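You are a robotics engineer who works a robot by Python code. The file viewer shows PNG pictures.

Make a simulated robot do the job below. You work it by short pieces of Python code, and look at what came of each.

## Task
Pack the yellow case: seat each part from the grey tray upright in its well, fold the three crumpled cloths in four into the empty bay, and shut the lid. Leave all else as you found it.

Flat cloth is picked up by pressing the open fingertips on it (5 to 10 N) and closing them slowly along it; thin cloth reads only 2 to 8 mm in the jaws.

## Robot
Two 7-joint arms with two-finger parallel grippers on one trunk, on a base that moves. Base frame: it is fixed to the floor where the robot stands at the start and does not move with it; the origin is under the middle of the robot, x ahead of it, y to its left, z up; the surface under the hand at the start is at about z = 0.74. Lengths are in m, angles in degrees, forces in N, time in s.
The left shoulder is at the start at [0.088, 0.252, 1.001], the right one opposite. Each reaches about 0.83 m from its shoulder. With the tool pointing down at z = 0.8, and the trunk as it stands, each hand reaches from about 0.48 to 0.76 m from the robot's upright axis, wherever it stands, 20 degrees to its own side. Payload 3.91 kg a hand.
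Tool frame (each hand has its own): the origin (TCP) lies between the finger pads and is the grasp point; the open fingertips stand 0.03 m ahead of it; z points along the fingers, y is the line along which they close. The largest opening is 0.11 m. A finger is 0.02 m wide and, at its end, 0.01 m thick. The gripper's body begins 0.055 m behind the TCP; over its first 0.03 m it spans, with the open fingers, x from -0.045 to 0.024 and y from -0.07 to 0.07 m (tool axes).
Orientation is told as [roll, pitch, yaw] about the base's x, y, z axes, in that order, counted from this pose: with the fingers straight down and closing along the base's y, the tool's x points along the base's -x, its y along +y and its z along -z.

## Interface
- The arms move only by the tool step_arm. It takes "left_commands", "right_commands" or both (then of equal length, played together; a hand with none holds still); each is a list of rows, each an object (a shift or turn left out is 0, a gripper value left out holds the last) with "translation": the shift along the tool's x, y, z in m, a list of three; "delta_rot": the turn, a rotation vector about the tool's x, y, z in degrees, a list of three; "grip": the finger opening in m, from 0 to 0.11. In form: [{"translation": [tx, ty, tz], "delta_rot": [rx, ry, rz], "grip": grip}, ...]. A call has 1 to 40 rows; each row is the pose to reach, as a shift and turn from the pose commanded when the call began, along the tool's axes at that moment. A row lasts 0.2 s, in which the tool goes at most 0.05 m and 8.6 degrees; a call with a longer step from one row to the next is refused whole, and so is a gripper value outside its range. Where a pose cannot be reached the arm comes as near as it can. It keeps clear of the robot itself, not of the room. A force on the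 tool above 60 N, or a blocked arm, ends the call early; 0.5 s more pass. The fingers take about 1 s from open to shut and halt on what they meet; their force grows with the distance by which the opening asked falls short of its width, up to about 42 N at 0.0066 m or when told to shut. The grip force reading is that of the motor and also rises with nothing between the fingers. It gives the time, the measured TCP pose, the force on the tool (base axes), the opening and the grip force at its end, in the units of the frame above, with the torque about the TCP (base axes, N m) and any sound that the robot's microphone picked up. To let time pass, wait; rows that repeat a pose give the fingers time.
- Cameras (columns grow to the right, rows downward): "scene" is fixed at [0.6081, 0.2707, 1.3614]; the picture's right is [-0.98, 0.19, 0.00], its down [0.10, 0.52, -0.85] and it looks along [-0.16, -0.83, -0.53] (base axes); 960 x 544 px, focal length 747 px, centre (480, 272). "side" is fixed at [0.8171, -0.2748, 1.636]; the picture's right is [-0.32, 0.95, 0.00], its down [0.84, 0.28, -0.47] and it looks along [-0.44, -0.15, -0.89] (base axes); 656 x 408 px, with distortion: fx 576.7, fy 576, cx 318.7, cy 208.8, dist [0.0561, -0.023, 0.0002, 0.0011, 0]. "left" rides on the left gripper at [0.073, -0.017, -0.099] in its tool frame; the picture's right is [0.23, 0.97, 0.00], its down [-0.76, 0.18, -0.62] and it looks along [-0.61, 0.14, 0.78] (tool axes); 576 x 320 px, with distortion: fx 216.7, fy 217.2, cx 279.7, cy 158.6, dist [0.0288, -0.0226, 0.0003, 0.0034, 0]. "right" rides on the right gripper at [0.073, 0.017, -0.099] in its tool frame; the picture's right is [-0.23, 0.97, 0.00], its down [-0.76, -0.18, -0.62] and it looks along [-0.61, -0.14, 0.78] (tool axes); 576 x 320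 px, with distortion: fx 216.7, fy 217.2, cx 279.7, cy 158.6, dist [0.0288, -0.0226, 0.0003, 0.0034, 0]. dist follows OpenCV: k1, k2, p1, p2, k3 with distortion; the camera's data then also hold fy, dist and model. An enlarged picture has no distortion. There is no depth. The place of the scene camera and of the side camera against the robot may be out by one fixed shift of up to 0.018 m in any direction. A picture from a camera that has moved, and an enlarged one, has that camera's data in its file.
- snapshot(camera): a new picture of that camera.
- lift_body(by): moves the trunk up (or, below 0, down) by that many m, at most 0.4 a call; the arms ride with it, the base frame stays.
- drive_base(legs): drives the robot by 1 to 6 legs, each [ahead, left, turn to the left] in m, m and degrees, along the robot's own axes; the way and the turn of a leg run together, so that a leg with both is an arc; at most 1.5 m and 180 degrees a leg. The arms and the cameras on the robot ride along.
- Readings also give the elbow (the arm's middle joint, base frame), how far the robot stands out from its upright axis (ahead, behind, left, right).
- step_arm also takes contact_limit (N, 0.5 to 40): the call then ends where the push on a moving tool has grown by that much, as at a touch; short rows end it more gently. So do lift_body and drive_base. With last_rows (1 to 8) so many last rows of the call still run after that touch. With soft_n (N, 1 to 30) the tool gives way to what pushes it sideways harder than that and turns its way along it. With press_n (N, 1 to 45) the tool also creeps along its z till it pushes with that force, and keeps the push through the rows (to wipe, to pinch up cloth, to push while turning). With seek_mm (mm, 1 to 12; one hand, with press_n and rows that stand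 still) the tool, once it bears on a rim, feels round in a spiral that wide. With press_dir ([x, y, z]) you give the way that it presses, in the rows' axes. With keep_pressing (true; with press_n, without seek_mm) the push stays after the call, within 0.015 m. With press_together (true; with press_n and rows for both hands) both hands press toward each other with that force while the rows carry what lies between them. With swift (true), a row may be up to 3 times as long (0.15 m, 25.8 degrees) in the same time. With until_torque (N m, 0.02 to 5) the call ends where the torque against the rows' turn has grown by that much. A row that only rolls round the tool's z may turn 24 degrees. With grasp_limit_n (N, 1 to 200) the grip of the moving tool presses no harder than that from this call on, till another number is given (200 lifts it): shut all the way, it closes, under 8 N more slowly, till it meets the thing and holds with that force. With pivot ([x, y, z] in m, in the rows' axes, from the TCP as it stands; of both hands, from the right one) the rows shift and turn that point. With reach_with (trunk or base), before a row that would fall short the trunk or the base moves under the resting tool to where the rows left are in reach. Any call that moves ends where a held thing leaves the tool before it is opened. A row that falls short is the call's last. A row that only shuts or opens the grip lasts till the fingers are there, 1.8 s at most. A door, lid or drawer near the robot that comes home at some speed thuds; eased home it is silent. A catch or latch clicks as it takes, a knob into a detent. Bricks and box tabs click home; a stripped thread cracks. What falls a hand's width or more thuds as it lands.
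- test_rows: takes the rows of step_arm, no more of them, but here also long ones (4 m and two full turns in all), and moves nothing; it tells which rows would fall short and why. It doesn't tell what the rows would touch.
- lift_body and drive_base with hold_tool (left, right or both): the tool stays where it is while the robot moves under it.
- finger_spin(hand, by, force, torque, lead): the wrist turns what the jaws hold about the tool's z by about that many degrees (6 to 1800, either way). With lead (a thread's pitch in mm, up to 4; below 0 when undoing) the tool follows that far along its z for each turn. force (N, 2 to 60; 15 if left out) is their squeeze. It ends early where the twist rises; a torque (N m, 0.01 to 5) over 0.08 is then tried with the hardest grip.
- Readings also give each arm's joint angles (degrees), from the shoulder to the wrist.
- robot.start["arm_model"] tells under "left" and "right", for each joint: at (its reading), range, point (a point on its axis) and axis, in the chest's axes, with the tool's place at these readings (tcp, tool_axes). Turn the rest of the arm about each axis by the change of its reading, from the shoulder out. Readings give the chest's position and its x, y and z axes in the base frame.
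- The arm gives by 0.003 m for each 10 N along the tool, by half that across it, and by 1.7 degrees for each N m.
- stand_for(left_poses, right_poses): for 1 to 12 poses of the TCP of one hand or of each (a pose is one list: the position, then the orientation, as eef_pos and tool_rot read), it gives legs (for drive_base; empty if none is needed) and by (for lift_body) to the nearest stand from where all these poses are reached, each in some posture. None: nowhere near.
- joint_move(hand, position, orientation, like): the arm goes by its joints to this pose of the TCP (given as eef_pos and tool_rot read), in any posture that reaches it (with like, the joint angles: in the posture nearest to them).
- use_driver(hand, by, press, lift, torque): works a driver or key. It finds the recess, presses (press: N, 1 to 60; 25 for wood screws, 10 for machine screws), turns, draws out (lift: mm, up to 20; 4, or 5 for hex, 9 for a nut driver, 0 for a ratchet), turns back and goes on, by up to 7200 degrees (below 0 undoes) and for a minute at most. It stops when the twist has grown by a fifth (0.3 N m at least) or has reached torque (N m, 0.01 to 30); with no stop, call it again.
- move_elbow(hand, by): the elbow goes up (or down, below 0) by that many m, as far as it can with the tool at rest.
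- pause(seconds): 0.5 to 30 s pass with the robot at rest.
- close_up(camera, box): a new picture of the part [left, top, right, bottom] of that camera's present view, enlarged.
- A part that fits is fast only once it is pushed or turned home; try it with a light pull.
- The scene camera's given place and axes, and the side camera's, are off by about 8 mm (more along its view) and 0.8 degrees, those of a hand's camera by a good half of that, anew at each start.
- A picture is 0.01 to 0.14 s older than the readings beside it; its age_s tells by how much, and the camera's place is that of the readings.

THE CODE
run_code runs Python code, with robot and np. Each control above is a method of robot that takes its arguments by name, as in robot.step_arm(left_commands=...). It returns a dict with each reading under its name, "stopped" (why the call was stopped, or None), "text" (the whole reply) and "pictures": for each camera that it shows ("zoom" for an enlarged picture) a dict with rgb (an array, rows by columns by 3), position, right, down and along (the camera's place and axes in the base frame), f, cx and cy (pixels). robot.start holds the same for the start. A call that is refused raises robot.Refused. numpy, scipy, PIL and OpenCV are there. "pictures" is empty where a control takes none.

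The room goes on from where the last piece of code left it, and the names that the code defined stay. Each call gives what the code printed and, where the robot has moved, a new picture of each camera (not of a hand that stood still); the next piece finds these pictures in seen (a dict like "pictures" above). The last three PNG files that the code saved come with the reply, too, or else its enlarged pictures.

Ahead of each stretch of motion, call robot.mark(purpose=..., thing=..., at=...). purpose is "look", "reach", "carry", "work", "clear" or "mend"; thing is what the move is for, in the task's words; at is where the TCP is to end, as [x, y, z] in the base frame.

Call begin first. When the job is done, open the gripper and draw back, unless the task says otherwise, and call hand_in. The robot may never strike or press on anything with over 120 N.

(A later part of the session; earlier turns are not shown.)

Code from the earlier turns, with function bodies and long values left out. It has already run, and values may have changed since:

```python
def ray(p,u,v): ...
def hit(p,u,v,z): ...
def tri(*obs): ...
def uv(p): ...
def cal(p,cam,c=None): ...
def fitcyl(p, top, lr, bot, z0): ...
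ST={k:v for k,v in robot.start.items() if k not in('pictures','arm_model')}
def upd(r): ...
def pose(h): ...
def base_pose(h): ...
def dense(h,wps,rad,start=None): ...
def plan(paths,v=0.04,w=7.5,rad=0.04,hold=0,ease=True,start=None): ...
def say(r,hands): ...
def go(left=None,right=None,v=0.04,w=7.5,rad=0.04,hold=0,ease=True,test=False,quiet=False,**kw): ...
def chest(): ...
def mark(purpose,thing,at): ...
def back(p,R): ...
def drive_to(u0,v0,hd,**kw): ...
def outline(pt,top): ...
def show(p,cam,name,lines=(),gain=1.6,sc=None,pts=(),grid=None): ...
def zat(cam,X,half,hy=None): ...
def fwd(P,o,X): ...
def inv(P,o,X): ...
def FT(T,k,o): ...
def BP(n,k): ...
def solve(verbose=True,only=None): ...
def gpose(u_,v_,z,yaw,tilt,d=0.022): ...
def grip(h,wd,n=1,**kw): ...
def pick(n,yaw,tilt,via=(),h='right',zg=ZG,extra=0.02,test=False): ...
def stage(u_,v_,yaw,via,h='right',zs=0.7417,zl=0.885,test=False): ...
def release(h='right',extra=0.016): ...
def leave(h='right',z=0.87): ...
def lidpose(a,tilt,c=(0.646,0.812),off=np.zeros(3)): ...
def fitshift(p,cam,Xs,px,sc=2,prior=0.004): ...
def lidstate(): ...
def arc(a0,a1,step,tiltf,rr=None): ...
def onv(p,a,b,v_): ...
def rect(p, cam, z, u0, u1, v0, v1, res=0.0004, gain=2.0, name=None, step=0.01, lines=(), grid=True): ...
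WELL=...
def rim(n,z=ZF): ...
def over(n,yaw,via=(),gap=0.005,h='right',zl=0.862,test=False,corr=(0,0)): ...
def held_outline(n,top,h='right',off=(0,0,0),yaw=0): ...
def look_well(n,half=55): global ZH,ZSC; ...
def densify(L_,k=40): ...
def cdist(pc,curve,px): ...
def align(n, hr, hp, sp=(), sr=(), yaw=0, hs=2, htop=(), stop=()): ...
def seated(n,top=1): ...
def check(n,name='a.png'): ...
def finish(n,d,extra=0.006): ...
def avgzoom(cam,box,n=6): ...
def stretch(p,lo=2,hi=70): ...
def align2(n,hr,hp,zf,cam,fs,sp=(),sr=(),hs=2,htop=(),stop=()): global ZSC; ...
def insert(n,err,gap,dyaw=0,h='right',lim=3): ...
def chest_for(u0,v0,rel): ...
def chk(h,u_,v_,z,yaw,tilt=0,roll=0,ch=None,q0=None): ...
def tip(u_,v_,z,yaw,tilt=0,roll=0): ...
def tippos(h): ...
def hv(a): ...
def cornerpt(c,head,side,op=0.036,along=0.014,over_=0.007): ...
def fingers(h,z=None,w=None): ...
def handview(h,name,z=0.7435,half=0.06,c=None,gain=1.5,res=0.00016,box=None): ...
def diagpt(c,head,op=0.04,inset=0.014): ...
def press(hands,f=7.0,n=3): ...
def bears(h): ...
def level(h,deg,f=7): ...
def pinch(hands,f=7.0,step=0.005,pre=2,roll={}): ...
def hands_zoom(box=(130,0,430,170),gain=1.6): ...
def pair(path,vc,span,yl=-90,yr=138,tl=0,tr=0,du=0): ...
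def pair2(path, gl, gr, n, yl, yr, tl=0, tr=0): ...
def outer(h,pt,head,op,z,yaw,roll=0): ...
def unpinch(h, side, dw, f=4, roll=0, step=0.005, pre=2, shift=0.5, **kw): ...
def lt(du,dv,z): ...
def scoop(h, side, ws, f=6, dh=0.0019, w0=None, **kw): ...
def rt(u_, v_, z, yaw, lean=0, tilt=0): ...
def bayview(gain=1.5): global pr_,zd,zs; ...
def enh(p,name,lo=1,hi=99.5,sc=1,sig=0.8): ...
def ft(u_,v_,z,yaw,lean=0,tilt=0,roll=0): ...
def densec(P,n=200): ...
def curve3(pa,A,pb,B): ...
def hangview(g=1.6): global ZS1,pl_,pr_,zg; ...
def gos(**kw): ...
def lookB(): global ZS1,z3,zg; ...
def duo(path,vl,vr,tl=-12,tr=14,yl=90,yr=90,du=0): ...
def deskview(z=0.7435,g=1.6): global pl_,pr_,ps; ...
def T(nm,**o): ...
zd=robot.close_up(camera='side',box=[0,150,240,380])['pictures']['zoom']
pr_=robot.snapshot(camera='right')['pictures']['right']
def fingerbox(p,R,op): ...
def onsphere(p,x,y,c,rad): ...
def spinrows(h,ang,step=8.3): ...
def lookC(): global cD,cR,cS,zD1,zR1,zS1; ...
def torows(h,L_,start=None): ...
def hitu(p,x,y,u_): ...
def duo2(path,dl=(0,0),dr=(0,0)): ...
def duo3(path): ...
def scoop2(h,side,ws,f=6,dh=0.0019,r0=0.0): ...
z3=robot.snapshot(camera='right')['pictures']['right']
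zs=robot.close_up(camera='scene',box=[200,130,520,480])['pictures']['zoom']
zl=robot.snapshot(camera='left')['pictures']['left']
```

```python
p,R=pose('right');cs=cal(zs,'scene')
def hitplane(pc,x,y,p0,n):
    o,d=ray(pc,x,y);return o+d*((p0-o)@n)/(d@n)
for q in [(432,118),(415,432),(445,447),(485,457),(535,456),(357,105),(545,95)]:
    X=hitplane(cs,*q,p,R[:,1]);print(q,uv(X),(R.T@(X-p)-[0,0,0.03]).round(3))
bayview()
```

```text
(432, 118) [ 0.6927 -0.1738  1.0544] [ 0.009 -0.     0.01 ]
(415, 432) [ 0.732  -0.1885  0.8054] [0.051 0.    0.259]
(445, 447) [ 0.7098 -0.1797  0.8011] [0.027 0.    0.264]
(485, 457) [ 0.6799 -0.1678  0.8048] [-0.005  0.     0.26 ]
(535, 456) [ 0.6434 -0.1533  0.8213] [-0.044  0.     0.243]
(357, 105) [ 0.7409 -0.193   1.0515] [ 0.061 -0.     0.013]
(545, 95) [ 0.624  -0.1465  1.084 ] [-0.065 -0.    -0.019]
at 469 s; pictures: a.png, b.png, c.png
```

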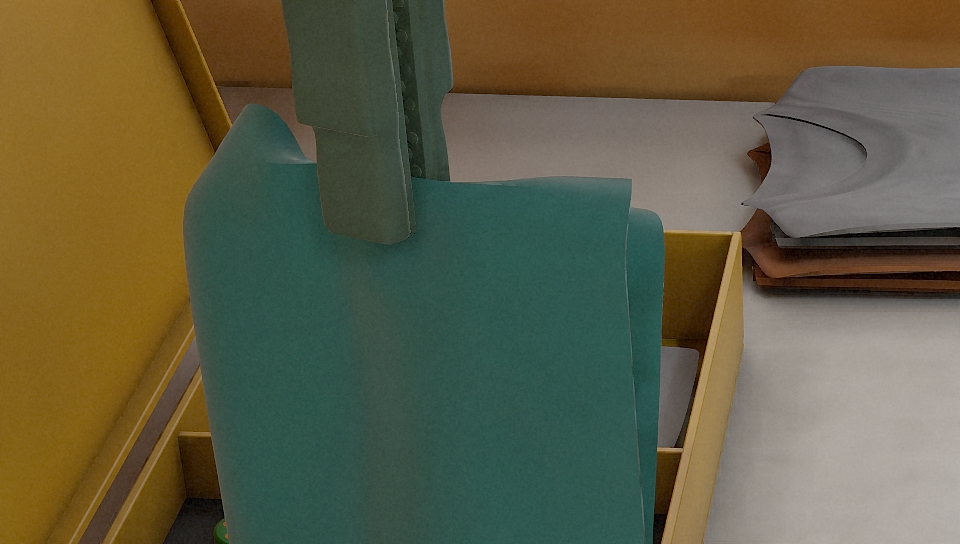

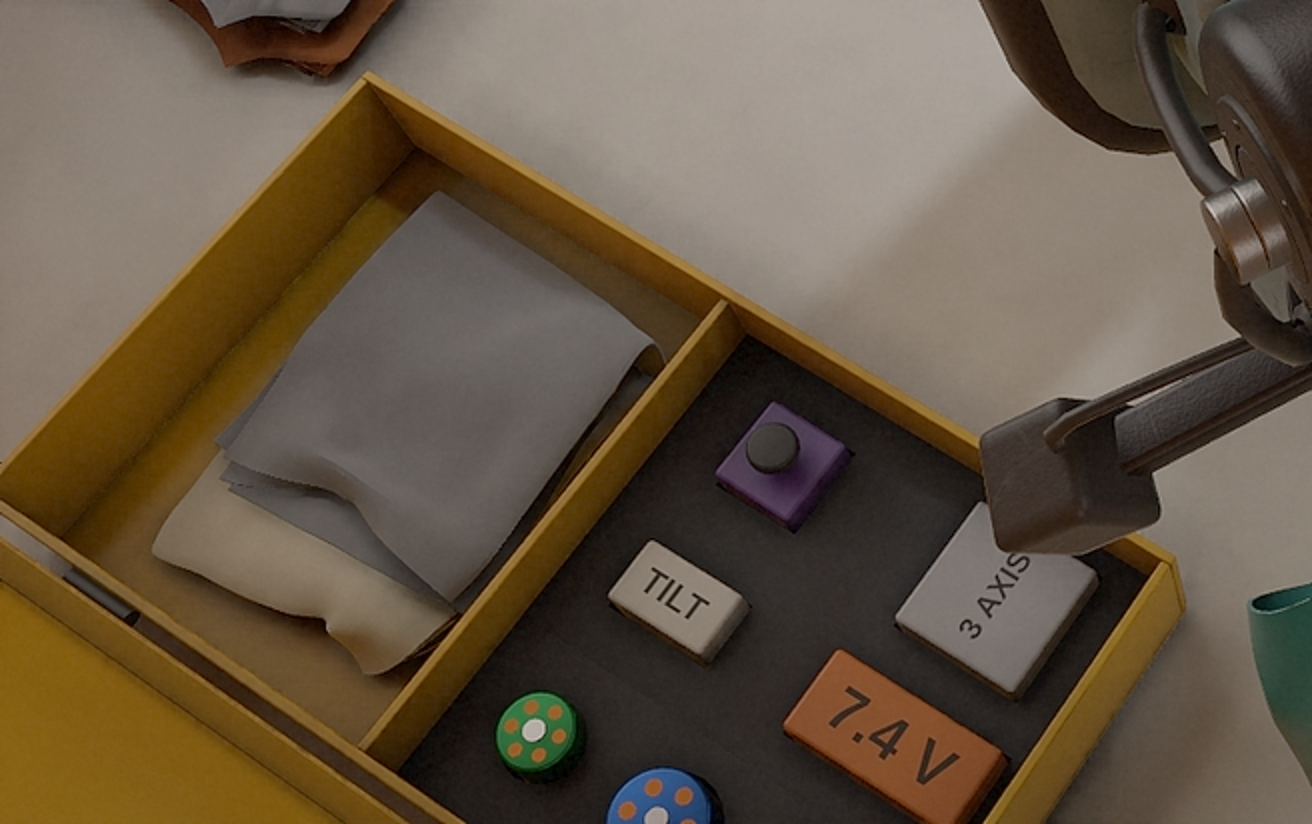

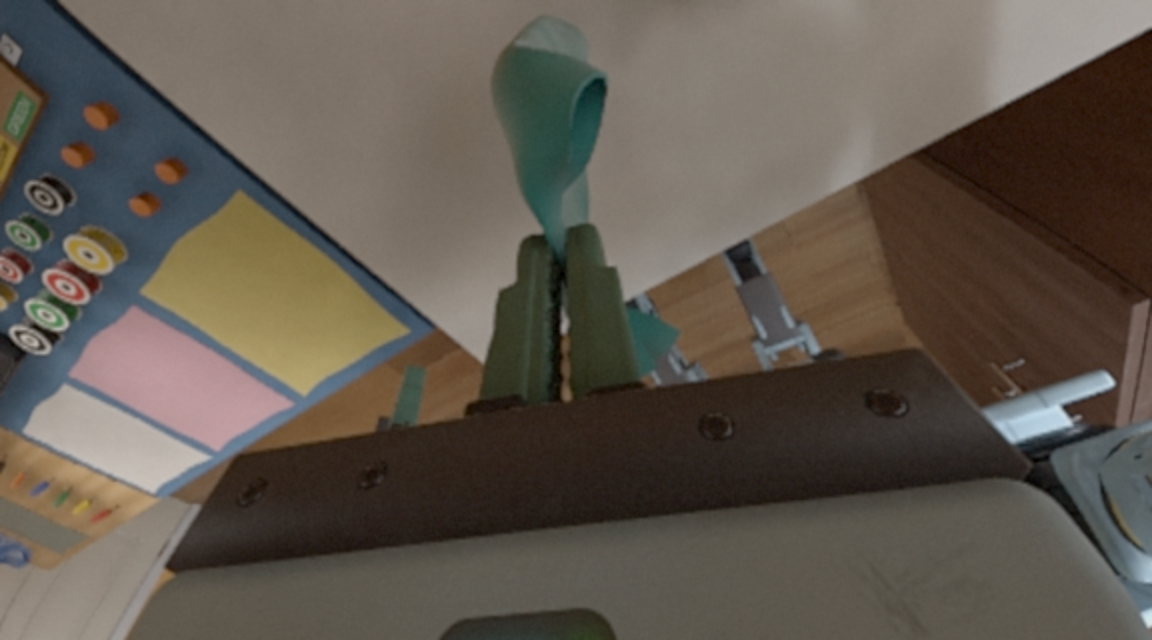

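```python
E=rt(0.695,-0.595,1.045,90,12)
r=gos(right=[tip(0.688,-0.27,1.09,140),tip(0.695,-0.48,1.09,104),rt(0.695,-0.592,1.088,90,6),E],v=[0.03,0.032,0.028,0.015],rad=0.03)
r=upd(robot.pause(seconds=1.0))
def bv():
    global zs,zd,pr_
    zs=robot.close_up(camera='scene',box=[250,110,480,290])['pictures']['zoom'];enh(zs,'a.png',hi=95)
    zd=robot.close_up(camera='side',box=[0,150,220,370])['pictures']['zoom'];enh(zd,'b.png',sc=2)
    pr_=robot.close_up(camera='right',box=[130,0,450,190])['pictures']['zoom'];enh(pr_,'c.png',sc=2)
bv()
```

```text
18 rows: every row is in reach
t=473.0 right uvz=[ 0.6881 -0.5954  1.0748] rpy=[-11.6   0.2  90. ] F=[ 0.  -0.2 -0.8] w=0.0042 gf=42.3 el=[ 0.38 -0.64  1.12] | 
   > right joints allow a turn about the tool's z of: [240.0, -90.0]
at 474 s; pictures: scene, right, side, a.png, b.png, c.png
```

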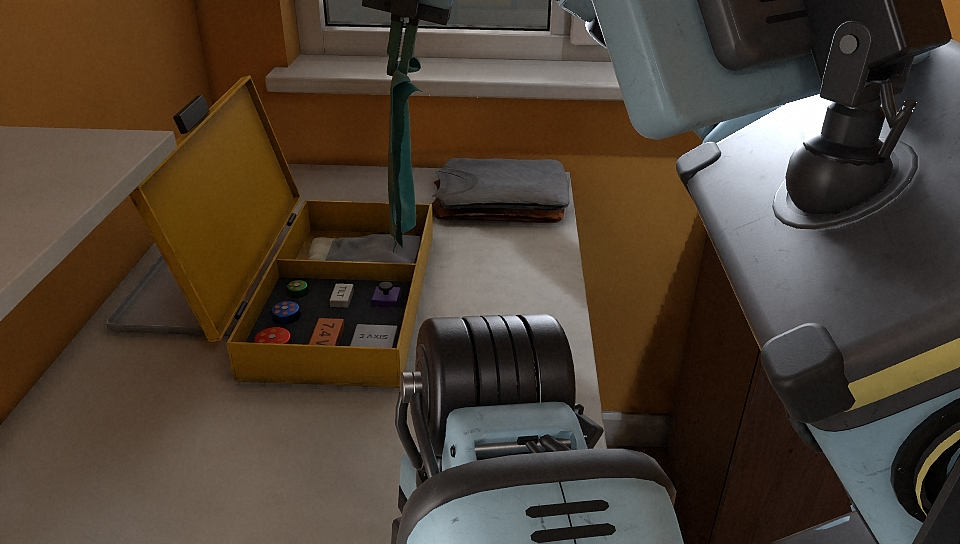

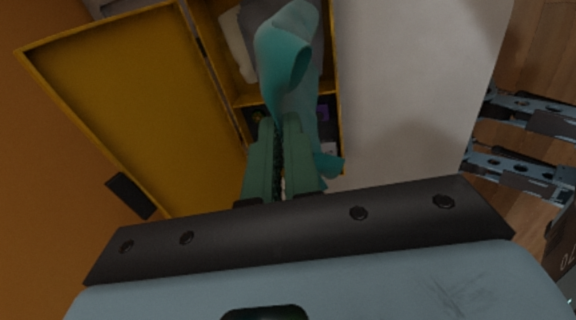

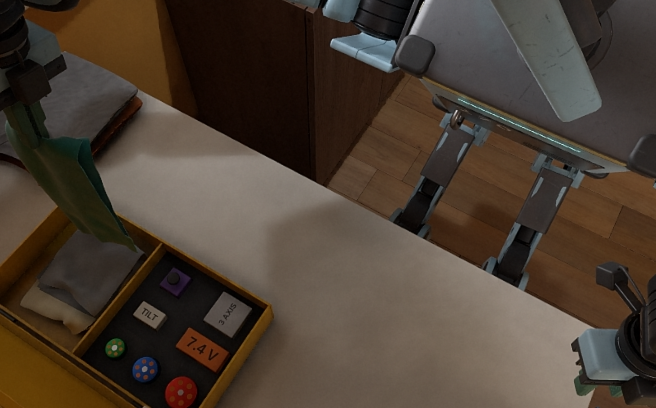

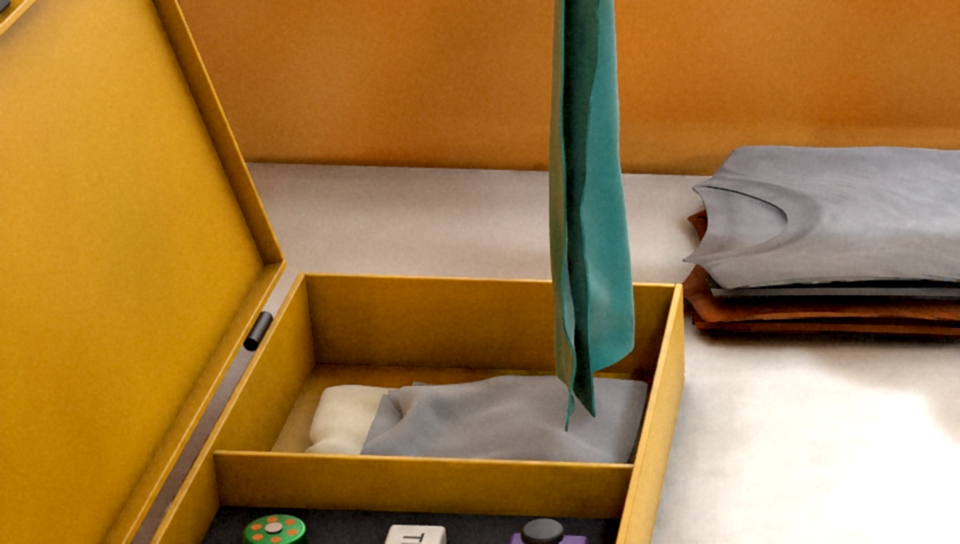

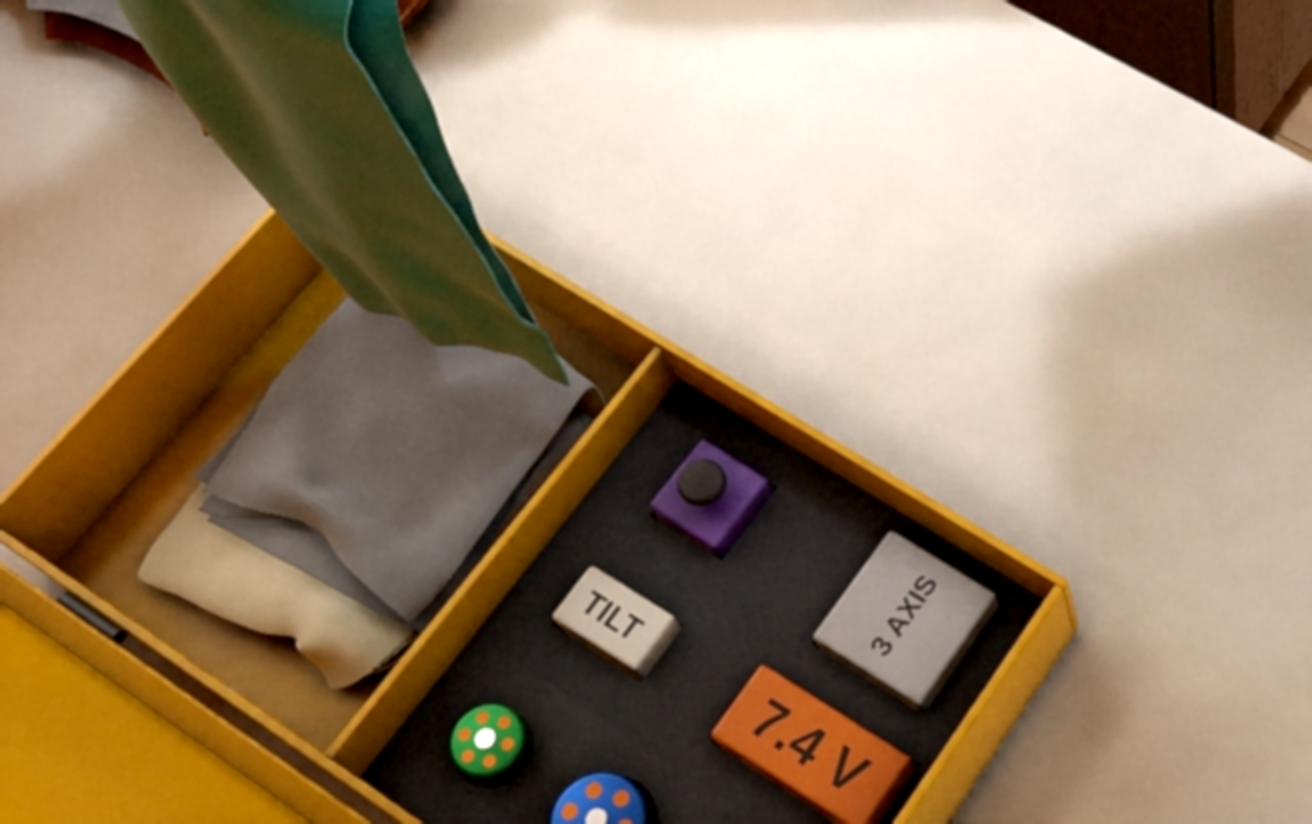

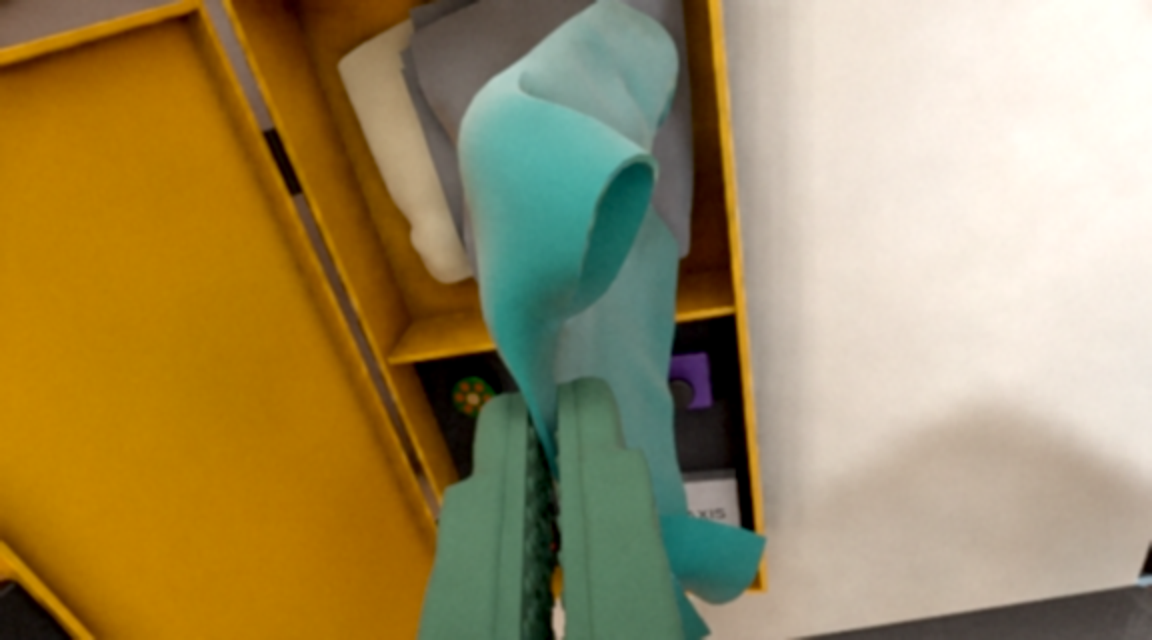

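```python
cs,cd=cal(zs,'scene'),cal(zd,'side')
for nm,a,b in [('left corner',(568,430),(567,384)),('right corner',(630,352),(365,310)),('grey front right',(646,381),(380,250)),('grey rear right',(388,392),(208,485))]:
    X,res=tri((cs,*a),(cd,b[0]/2,b[1]/2));print(nm,uv(X),res)
print(tippos('right'))
```

```text
left corner [ 0.6993 -0.5209  0.8045] [0.0, 0.0]
right corner [ 0.6985 -0.6423  0.7741] [0.0144, 0.0144]
grey front right [ 0.6811 -0.6642  0.7518] [0.0009, 0.0009]
grey rear right [ 0.8111 -0.643   0.7556] [0.006, 0.006]
[ 0.6939 -0.5955  1.0456]
at 474 s; pictures: none, as the robot has not moved
```

```python
VT=-0.600
PB=[(0.695,1.016,13),(0.712,1.001,15),(0.78,0.982,20),(0.843,0.935,25),(0.847,0.875,23)]
path=[rt(a,VT,z,90,ln) for a,z,ln in PB]
mark('work','teal cloth',path[-1][0])
r=gos(right=path,v=0.022,rad=0.02)
bv()
```

```text
13 rows: every row is in reach
t=477.0 right uvz=[ 0.836  -0.5999  0.9029] rpy=[-23.7  -0.1  90. ] F=[ 0.   0.  -0.8] w=0.0042 gf=42.0 el=[ 0.45 -0.61  1.05] | 
   > right joints allow a turn about the tool's z of: [250.0, -90.0]
at 477 s; pictures: scene, right, side, a.png, b.png, c.png
```

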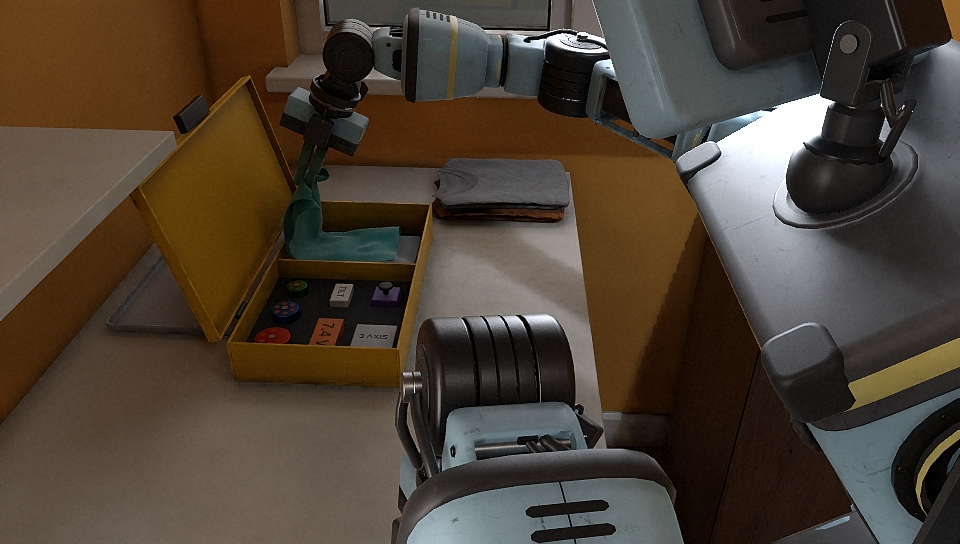

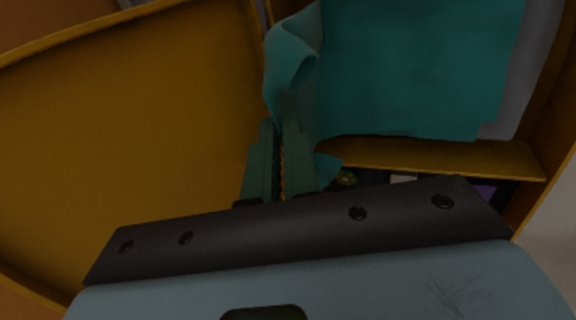

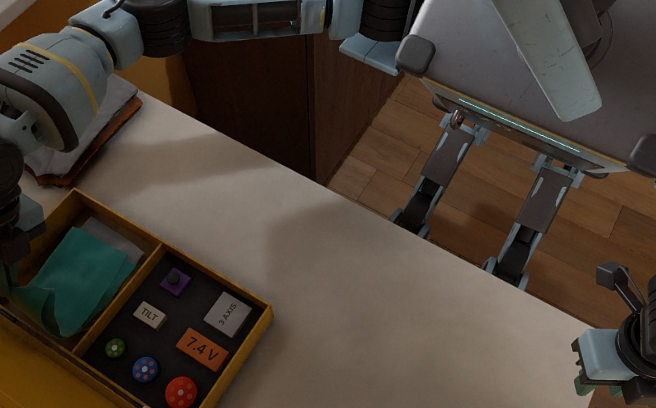

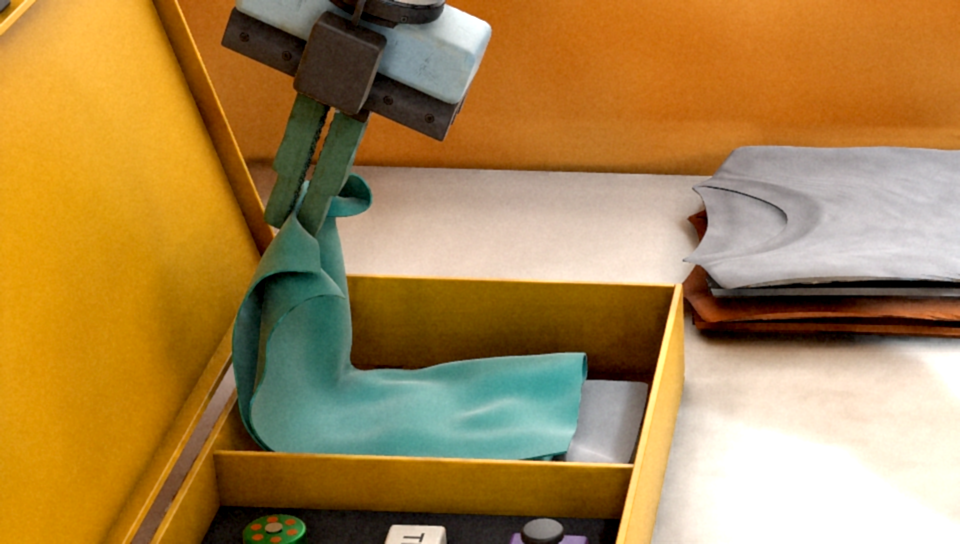

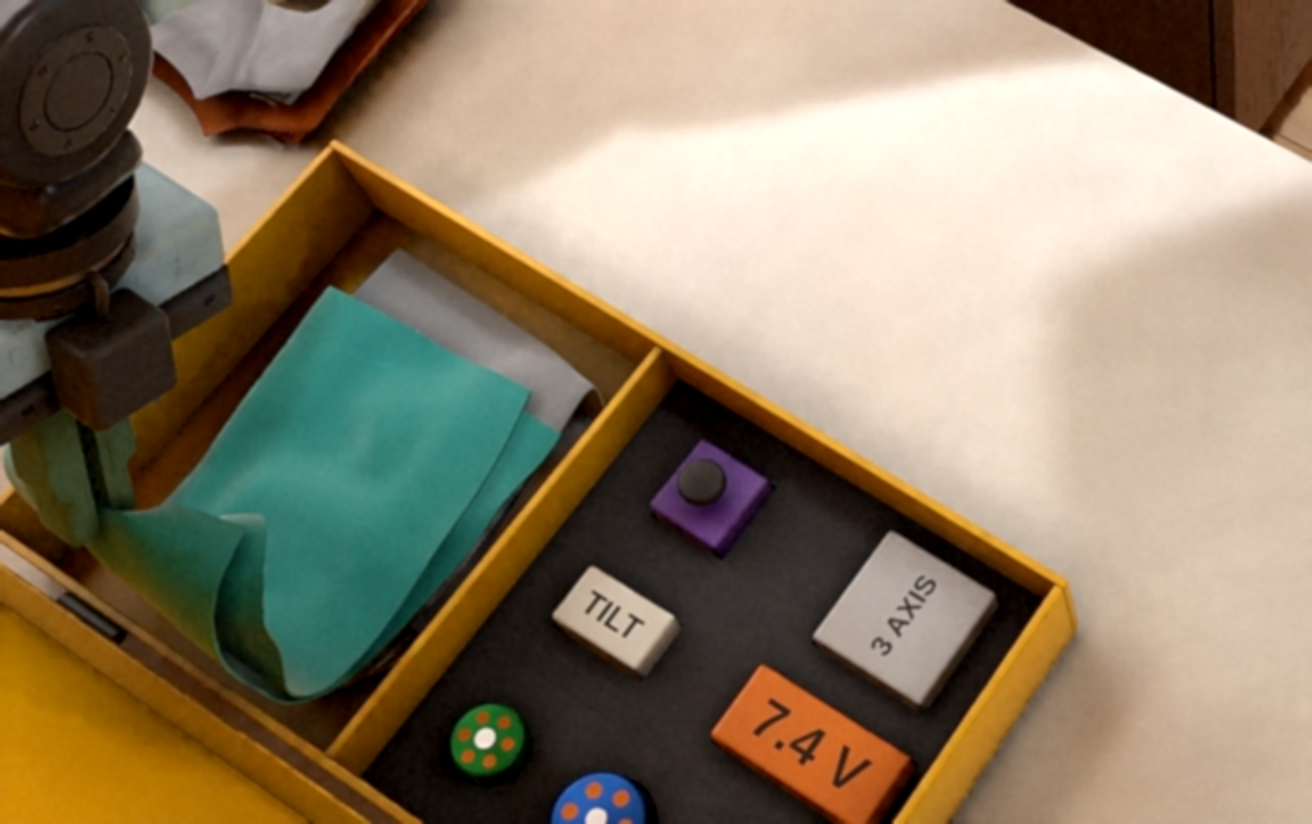

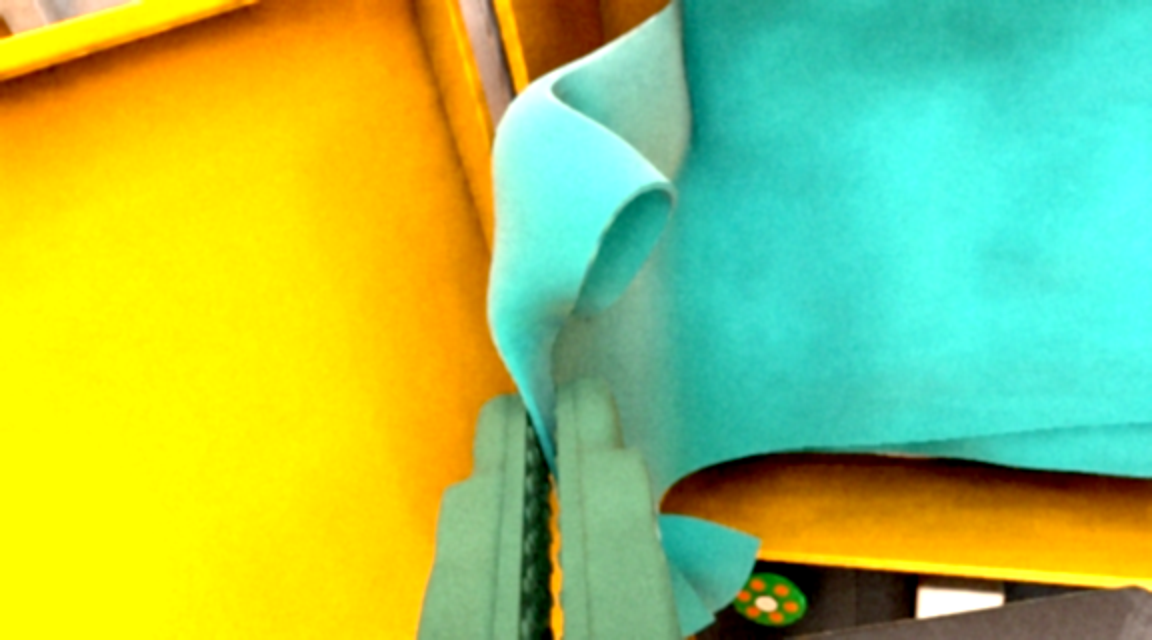

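```python
cs,cd=cal(zs,'scene'),cal(zd,'side')
X,res=tri((cs,584,353),(cd,331/2,288/2));print('lower end right',uv(X),res)
print('lower end left',uv(hit(cd,529/2,393/2,0.778)),uv(hit(cd,558/2,433/2,0.775)))
ue=0.5*(uv(X)[0]+uv(hit(cd,529/2,393/2,0.778))[0]);print(ue)
d=ue+0.027-0.740
PB=[(0.815,0.868,20),(0.775+d/2,0.85,14),(0.745+d,0.824,8),(0.736+d,0.806,5),(0.740+d,0.795,4)]
path=[rt(a,VT,z,90,ln) for a,z,ln in PB]
mark('work','teal cloth',path[-1][0])
r=gos(right=path,v=0.02,rad=0.012)
bv()
```

```text
lower end right [ 0.7117 -0.6548  0.7735] [0.0001, 0.0001]
lower end left [ 0.7057 -0.5458  0.778 ] [ 0.7129 -0.525   0.775 ]
0.7087239508602672
9 rows: every row is in reach
t=479.2 right uvz=[ 0.734  -0.5998  0.8252] rpy=[-3.5  0.  90.1] F=[ 0.   0.  -0.8] w=0.0042 gf=42.2 el=[ 0.42 -0.64  1.03] | 
   > right joints allow a turn about the tool's z of: [250.0, -90.0]
at 479 s; pictures: scene, right, side, a.png, b.png, c.png
```

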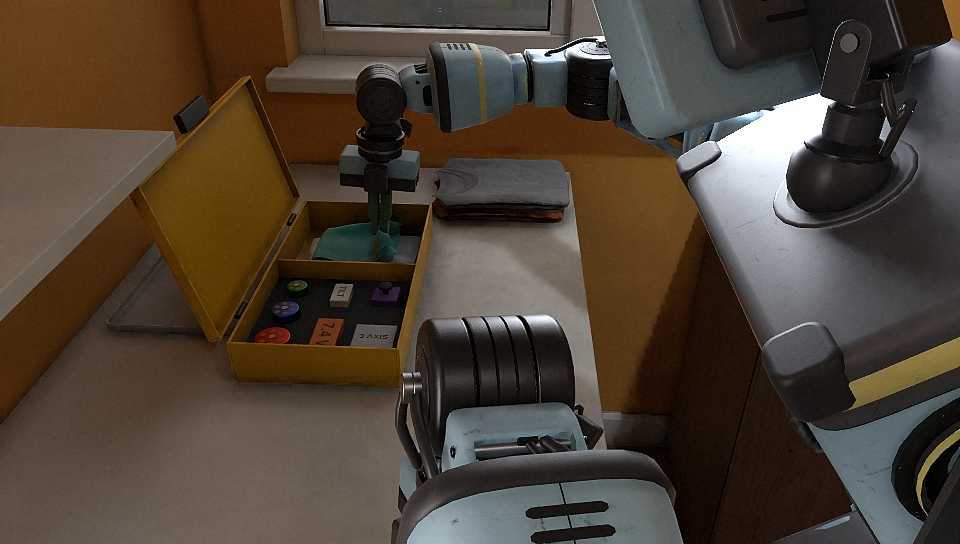

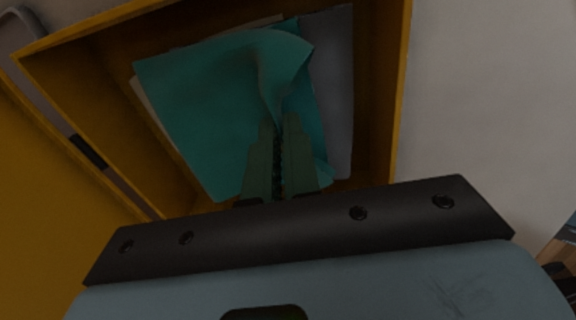

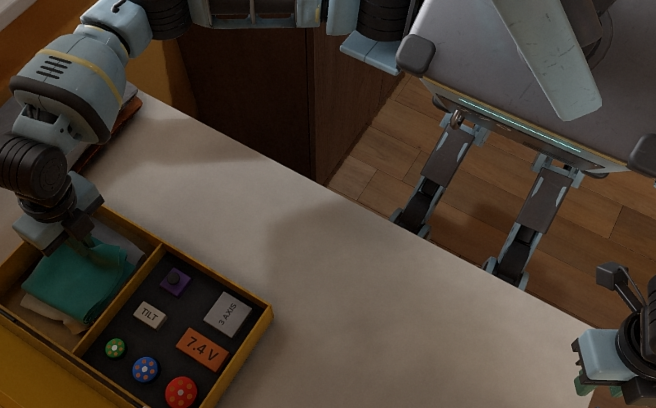

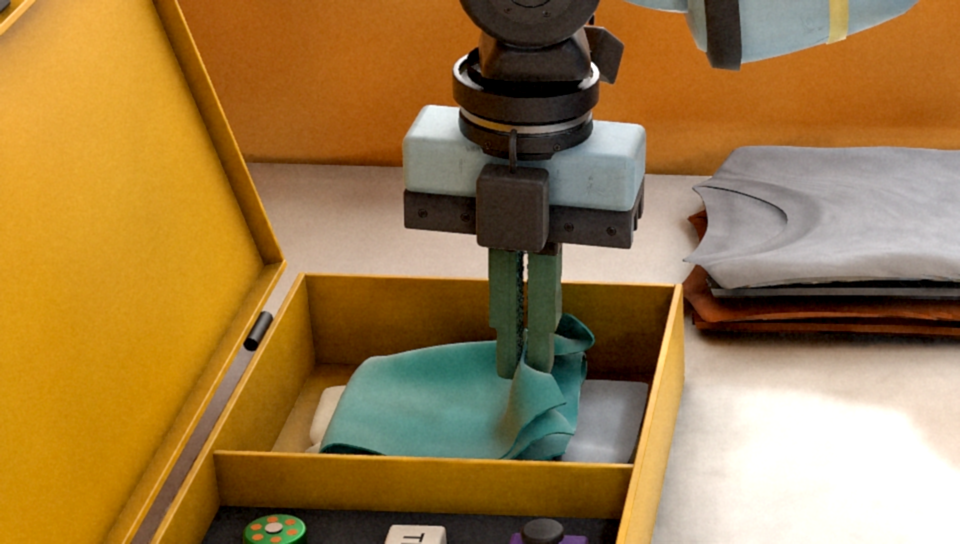

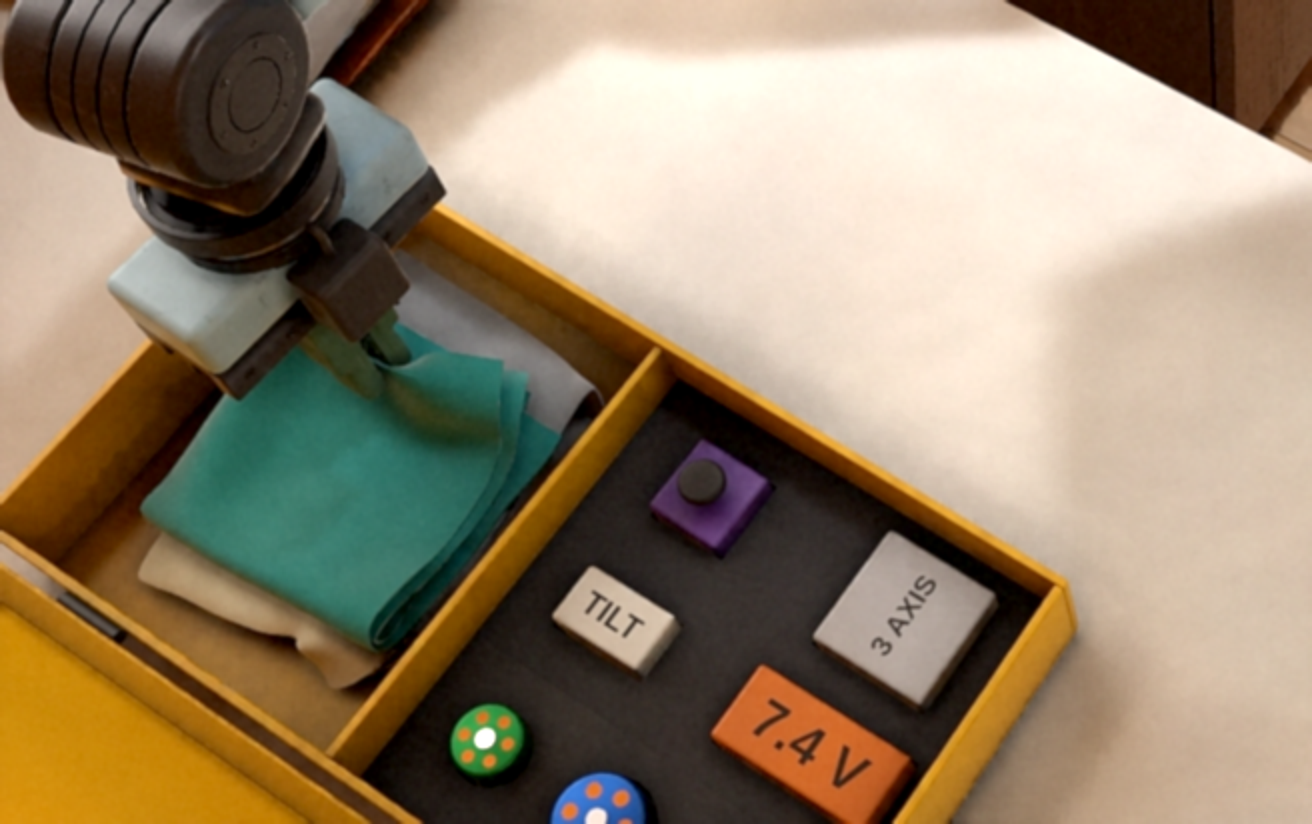

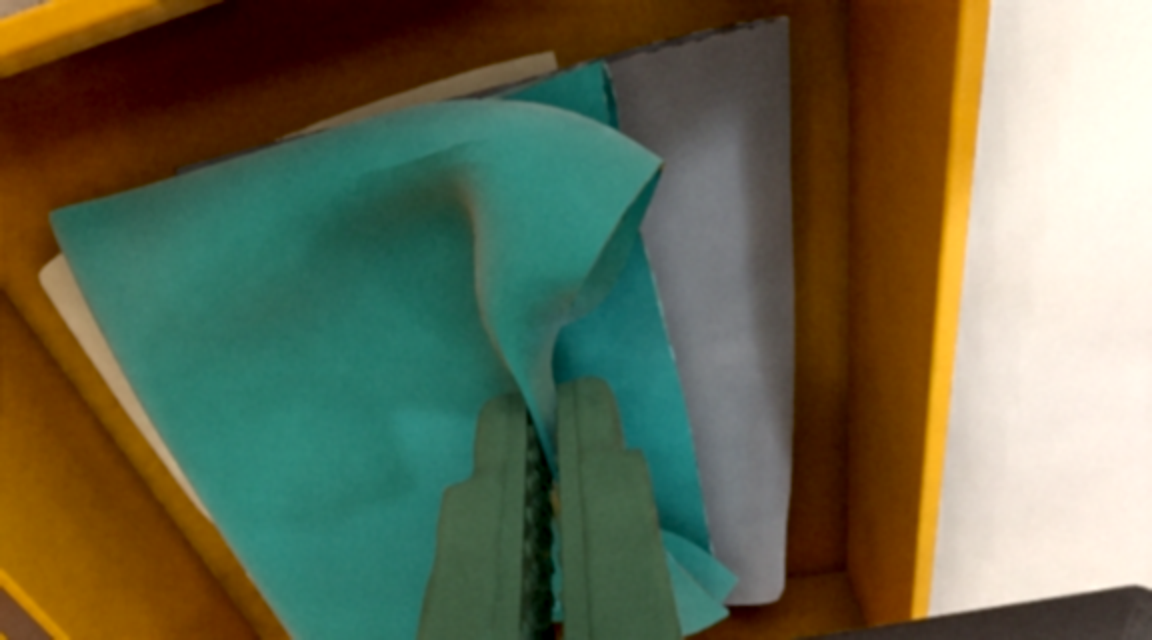

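```python
u0=tippos('right')[0]
mark('clear','teal cloth',rt(0.73,VT,0.83,90,0)[0])
r=go(right=[rt(u0-0.004,VT,0.791,90,3)+(0.014,),rt(u0-0.013,VT,0.790,90,2)+(0.036,),rt(u0-0.014,VT,0.80,90,1)+(0.044,),rt(u0-0.004,VT,0.83,90,0)+(0.044,)],v=[0.005,0.005,0.01,0.02],rad=0.004)
bv()
```

```text
t=481.1 right uvz=[ 0.7313 -0.5999  0.861 ] rpy=[-0.2  0.3 90. ] F=[ 0.1 -0.1 -1.1] w=0.0441 gf=0.1 el=[ 0.42 -0.63  1.04] | 
   > right joints allow a turn about the tool's z of: [250.0, -90.0]
at 481 s; pictures: scene, right, side, a.png, b.png, c.png
```

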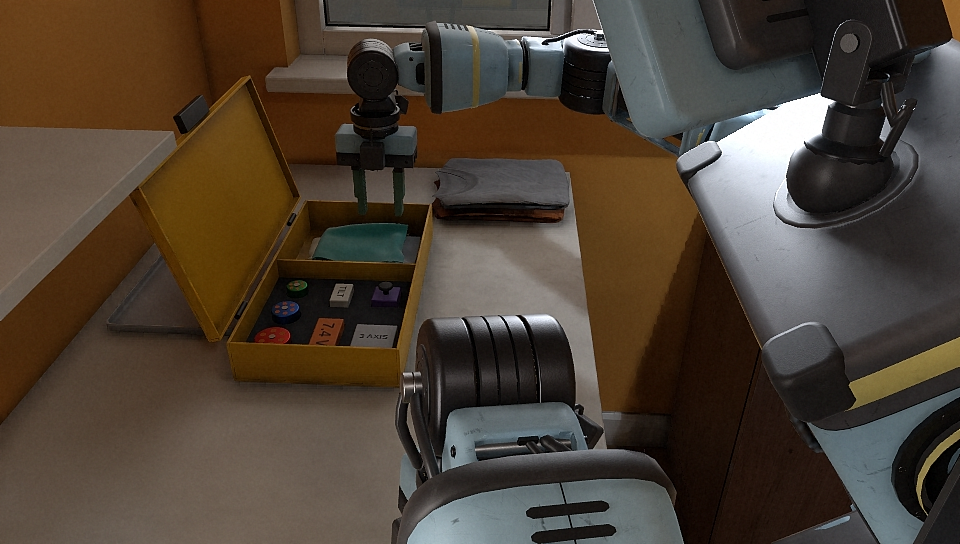

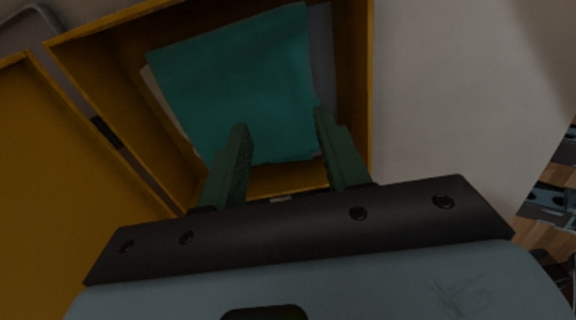

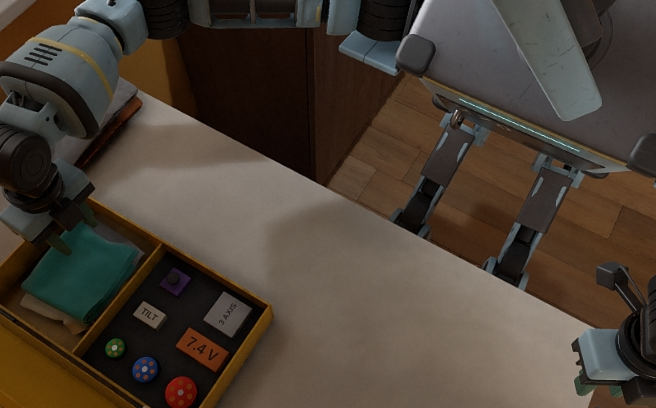

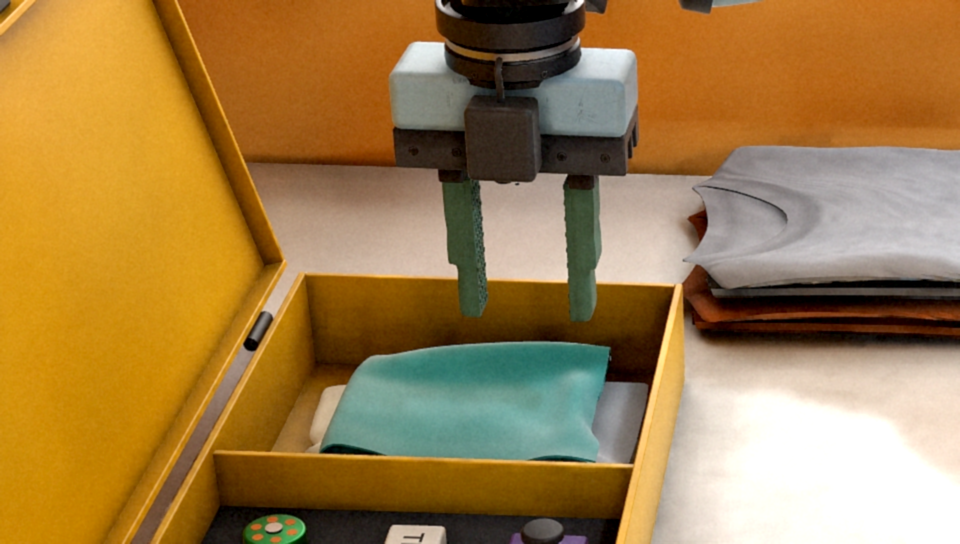

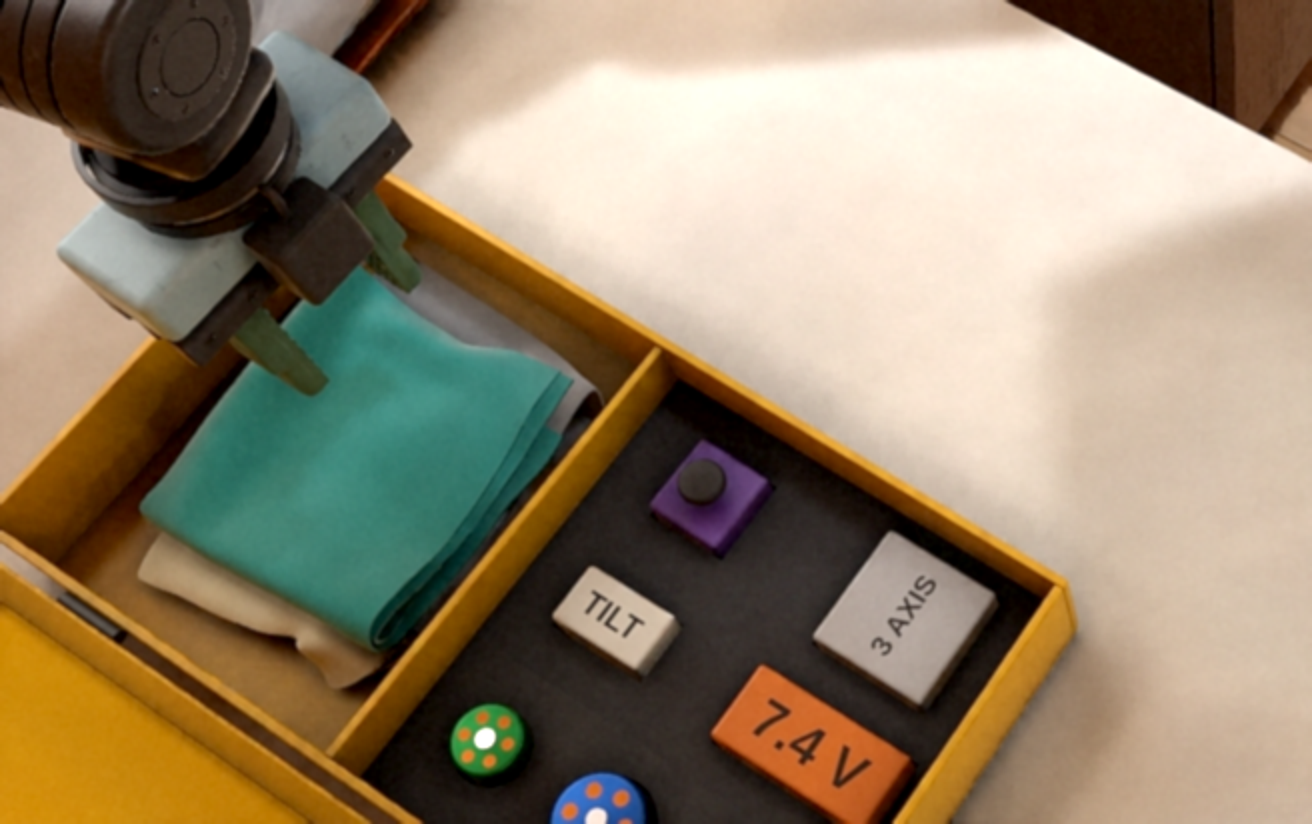

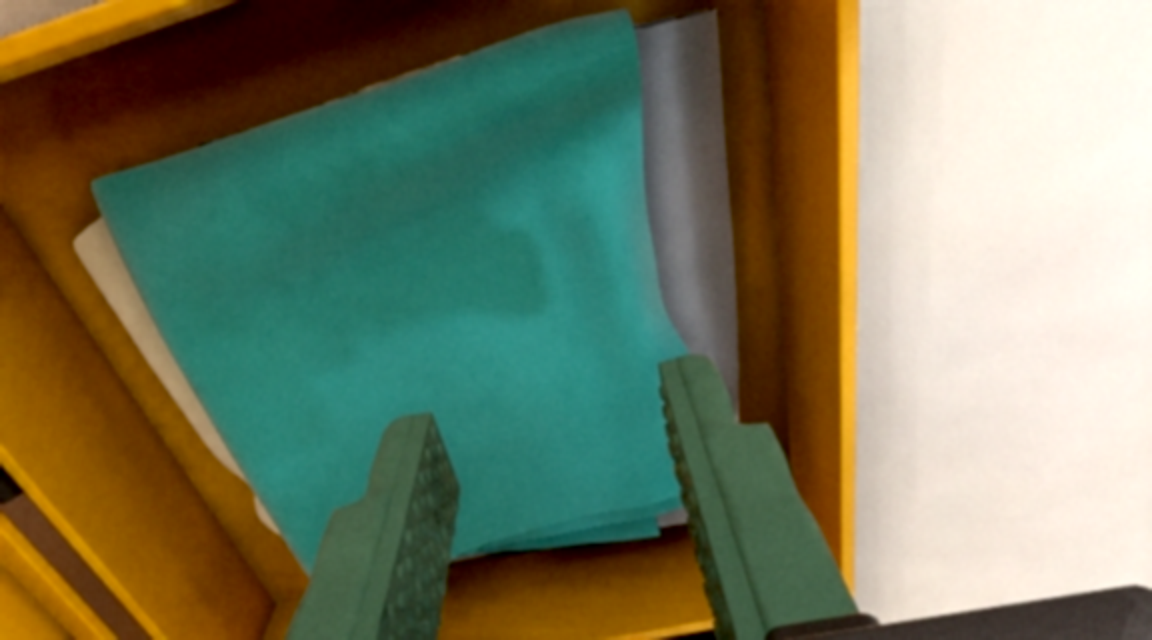

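```python
z1=robot.close_up(camera='side',box=[60,225,170,345])['pictures']['zoom'];enh(z1,'a.png',sc=2,lo=0.5,hi=97)
z2=robot.close_up(camera='scene',box=[225,195,440,390])['pictures']['zoom'];enh(z2,'b.png',hi=97)
z3=robot.close_up(camera='side',box=[75,240,280,408])['pictures']['zoom'];enh(z3,'c.png',sc=2,hi=97)
print(WELL)
```

```text
{'red': (0.829, -0.3421, 0.0463, 0.0463), 'blue': (0.8286, -0.4058, 0.0385, 0.0385), 'green': (0.8286, -0.4634, 0.0305, 0.0305), 'orange': (0.764, -0.3541, 0.0355, 0.0753), 'white': (0.764, -0.4535, 0.0277, 0.0454), 'grey': (0.7013, -0.3541, 0.0554, 0.0554), 'purple': (0.7013, -0.4536, 0.0375, 0.0376)}
at 481 s; pictures: a.png, b.png, c.png
```

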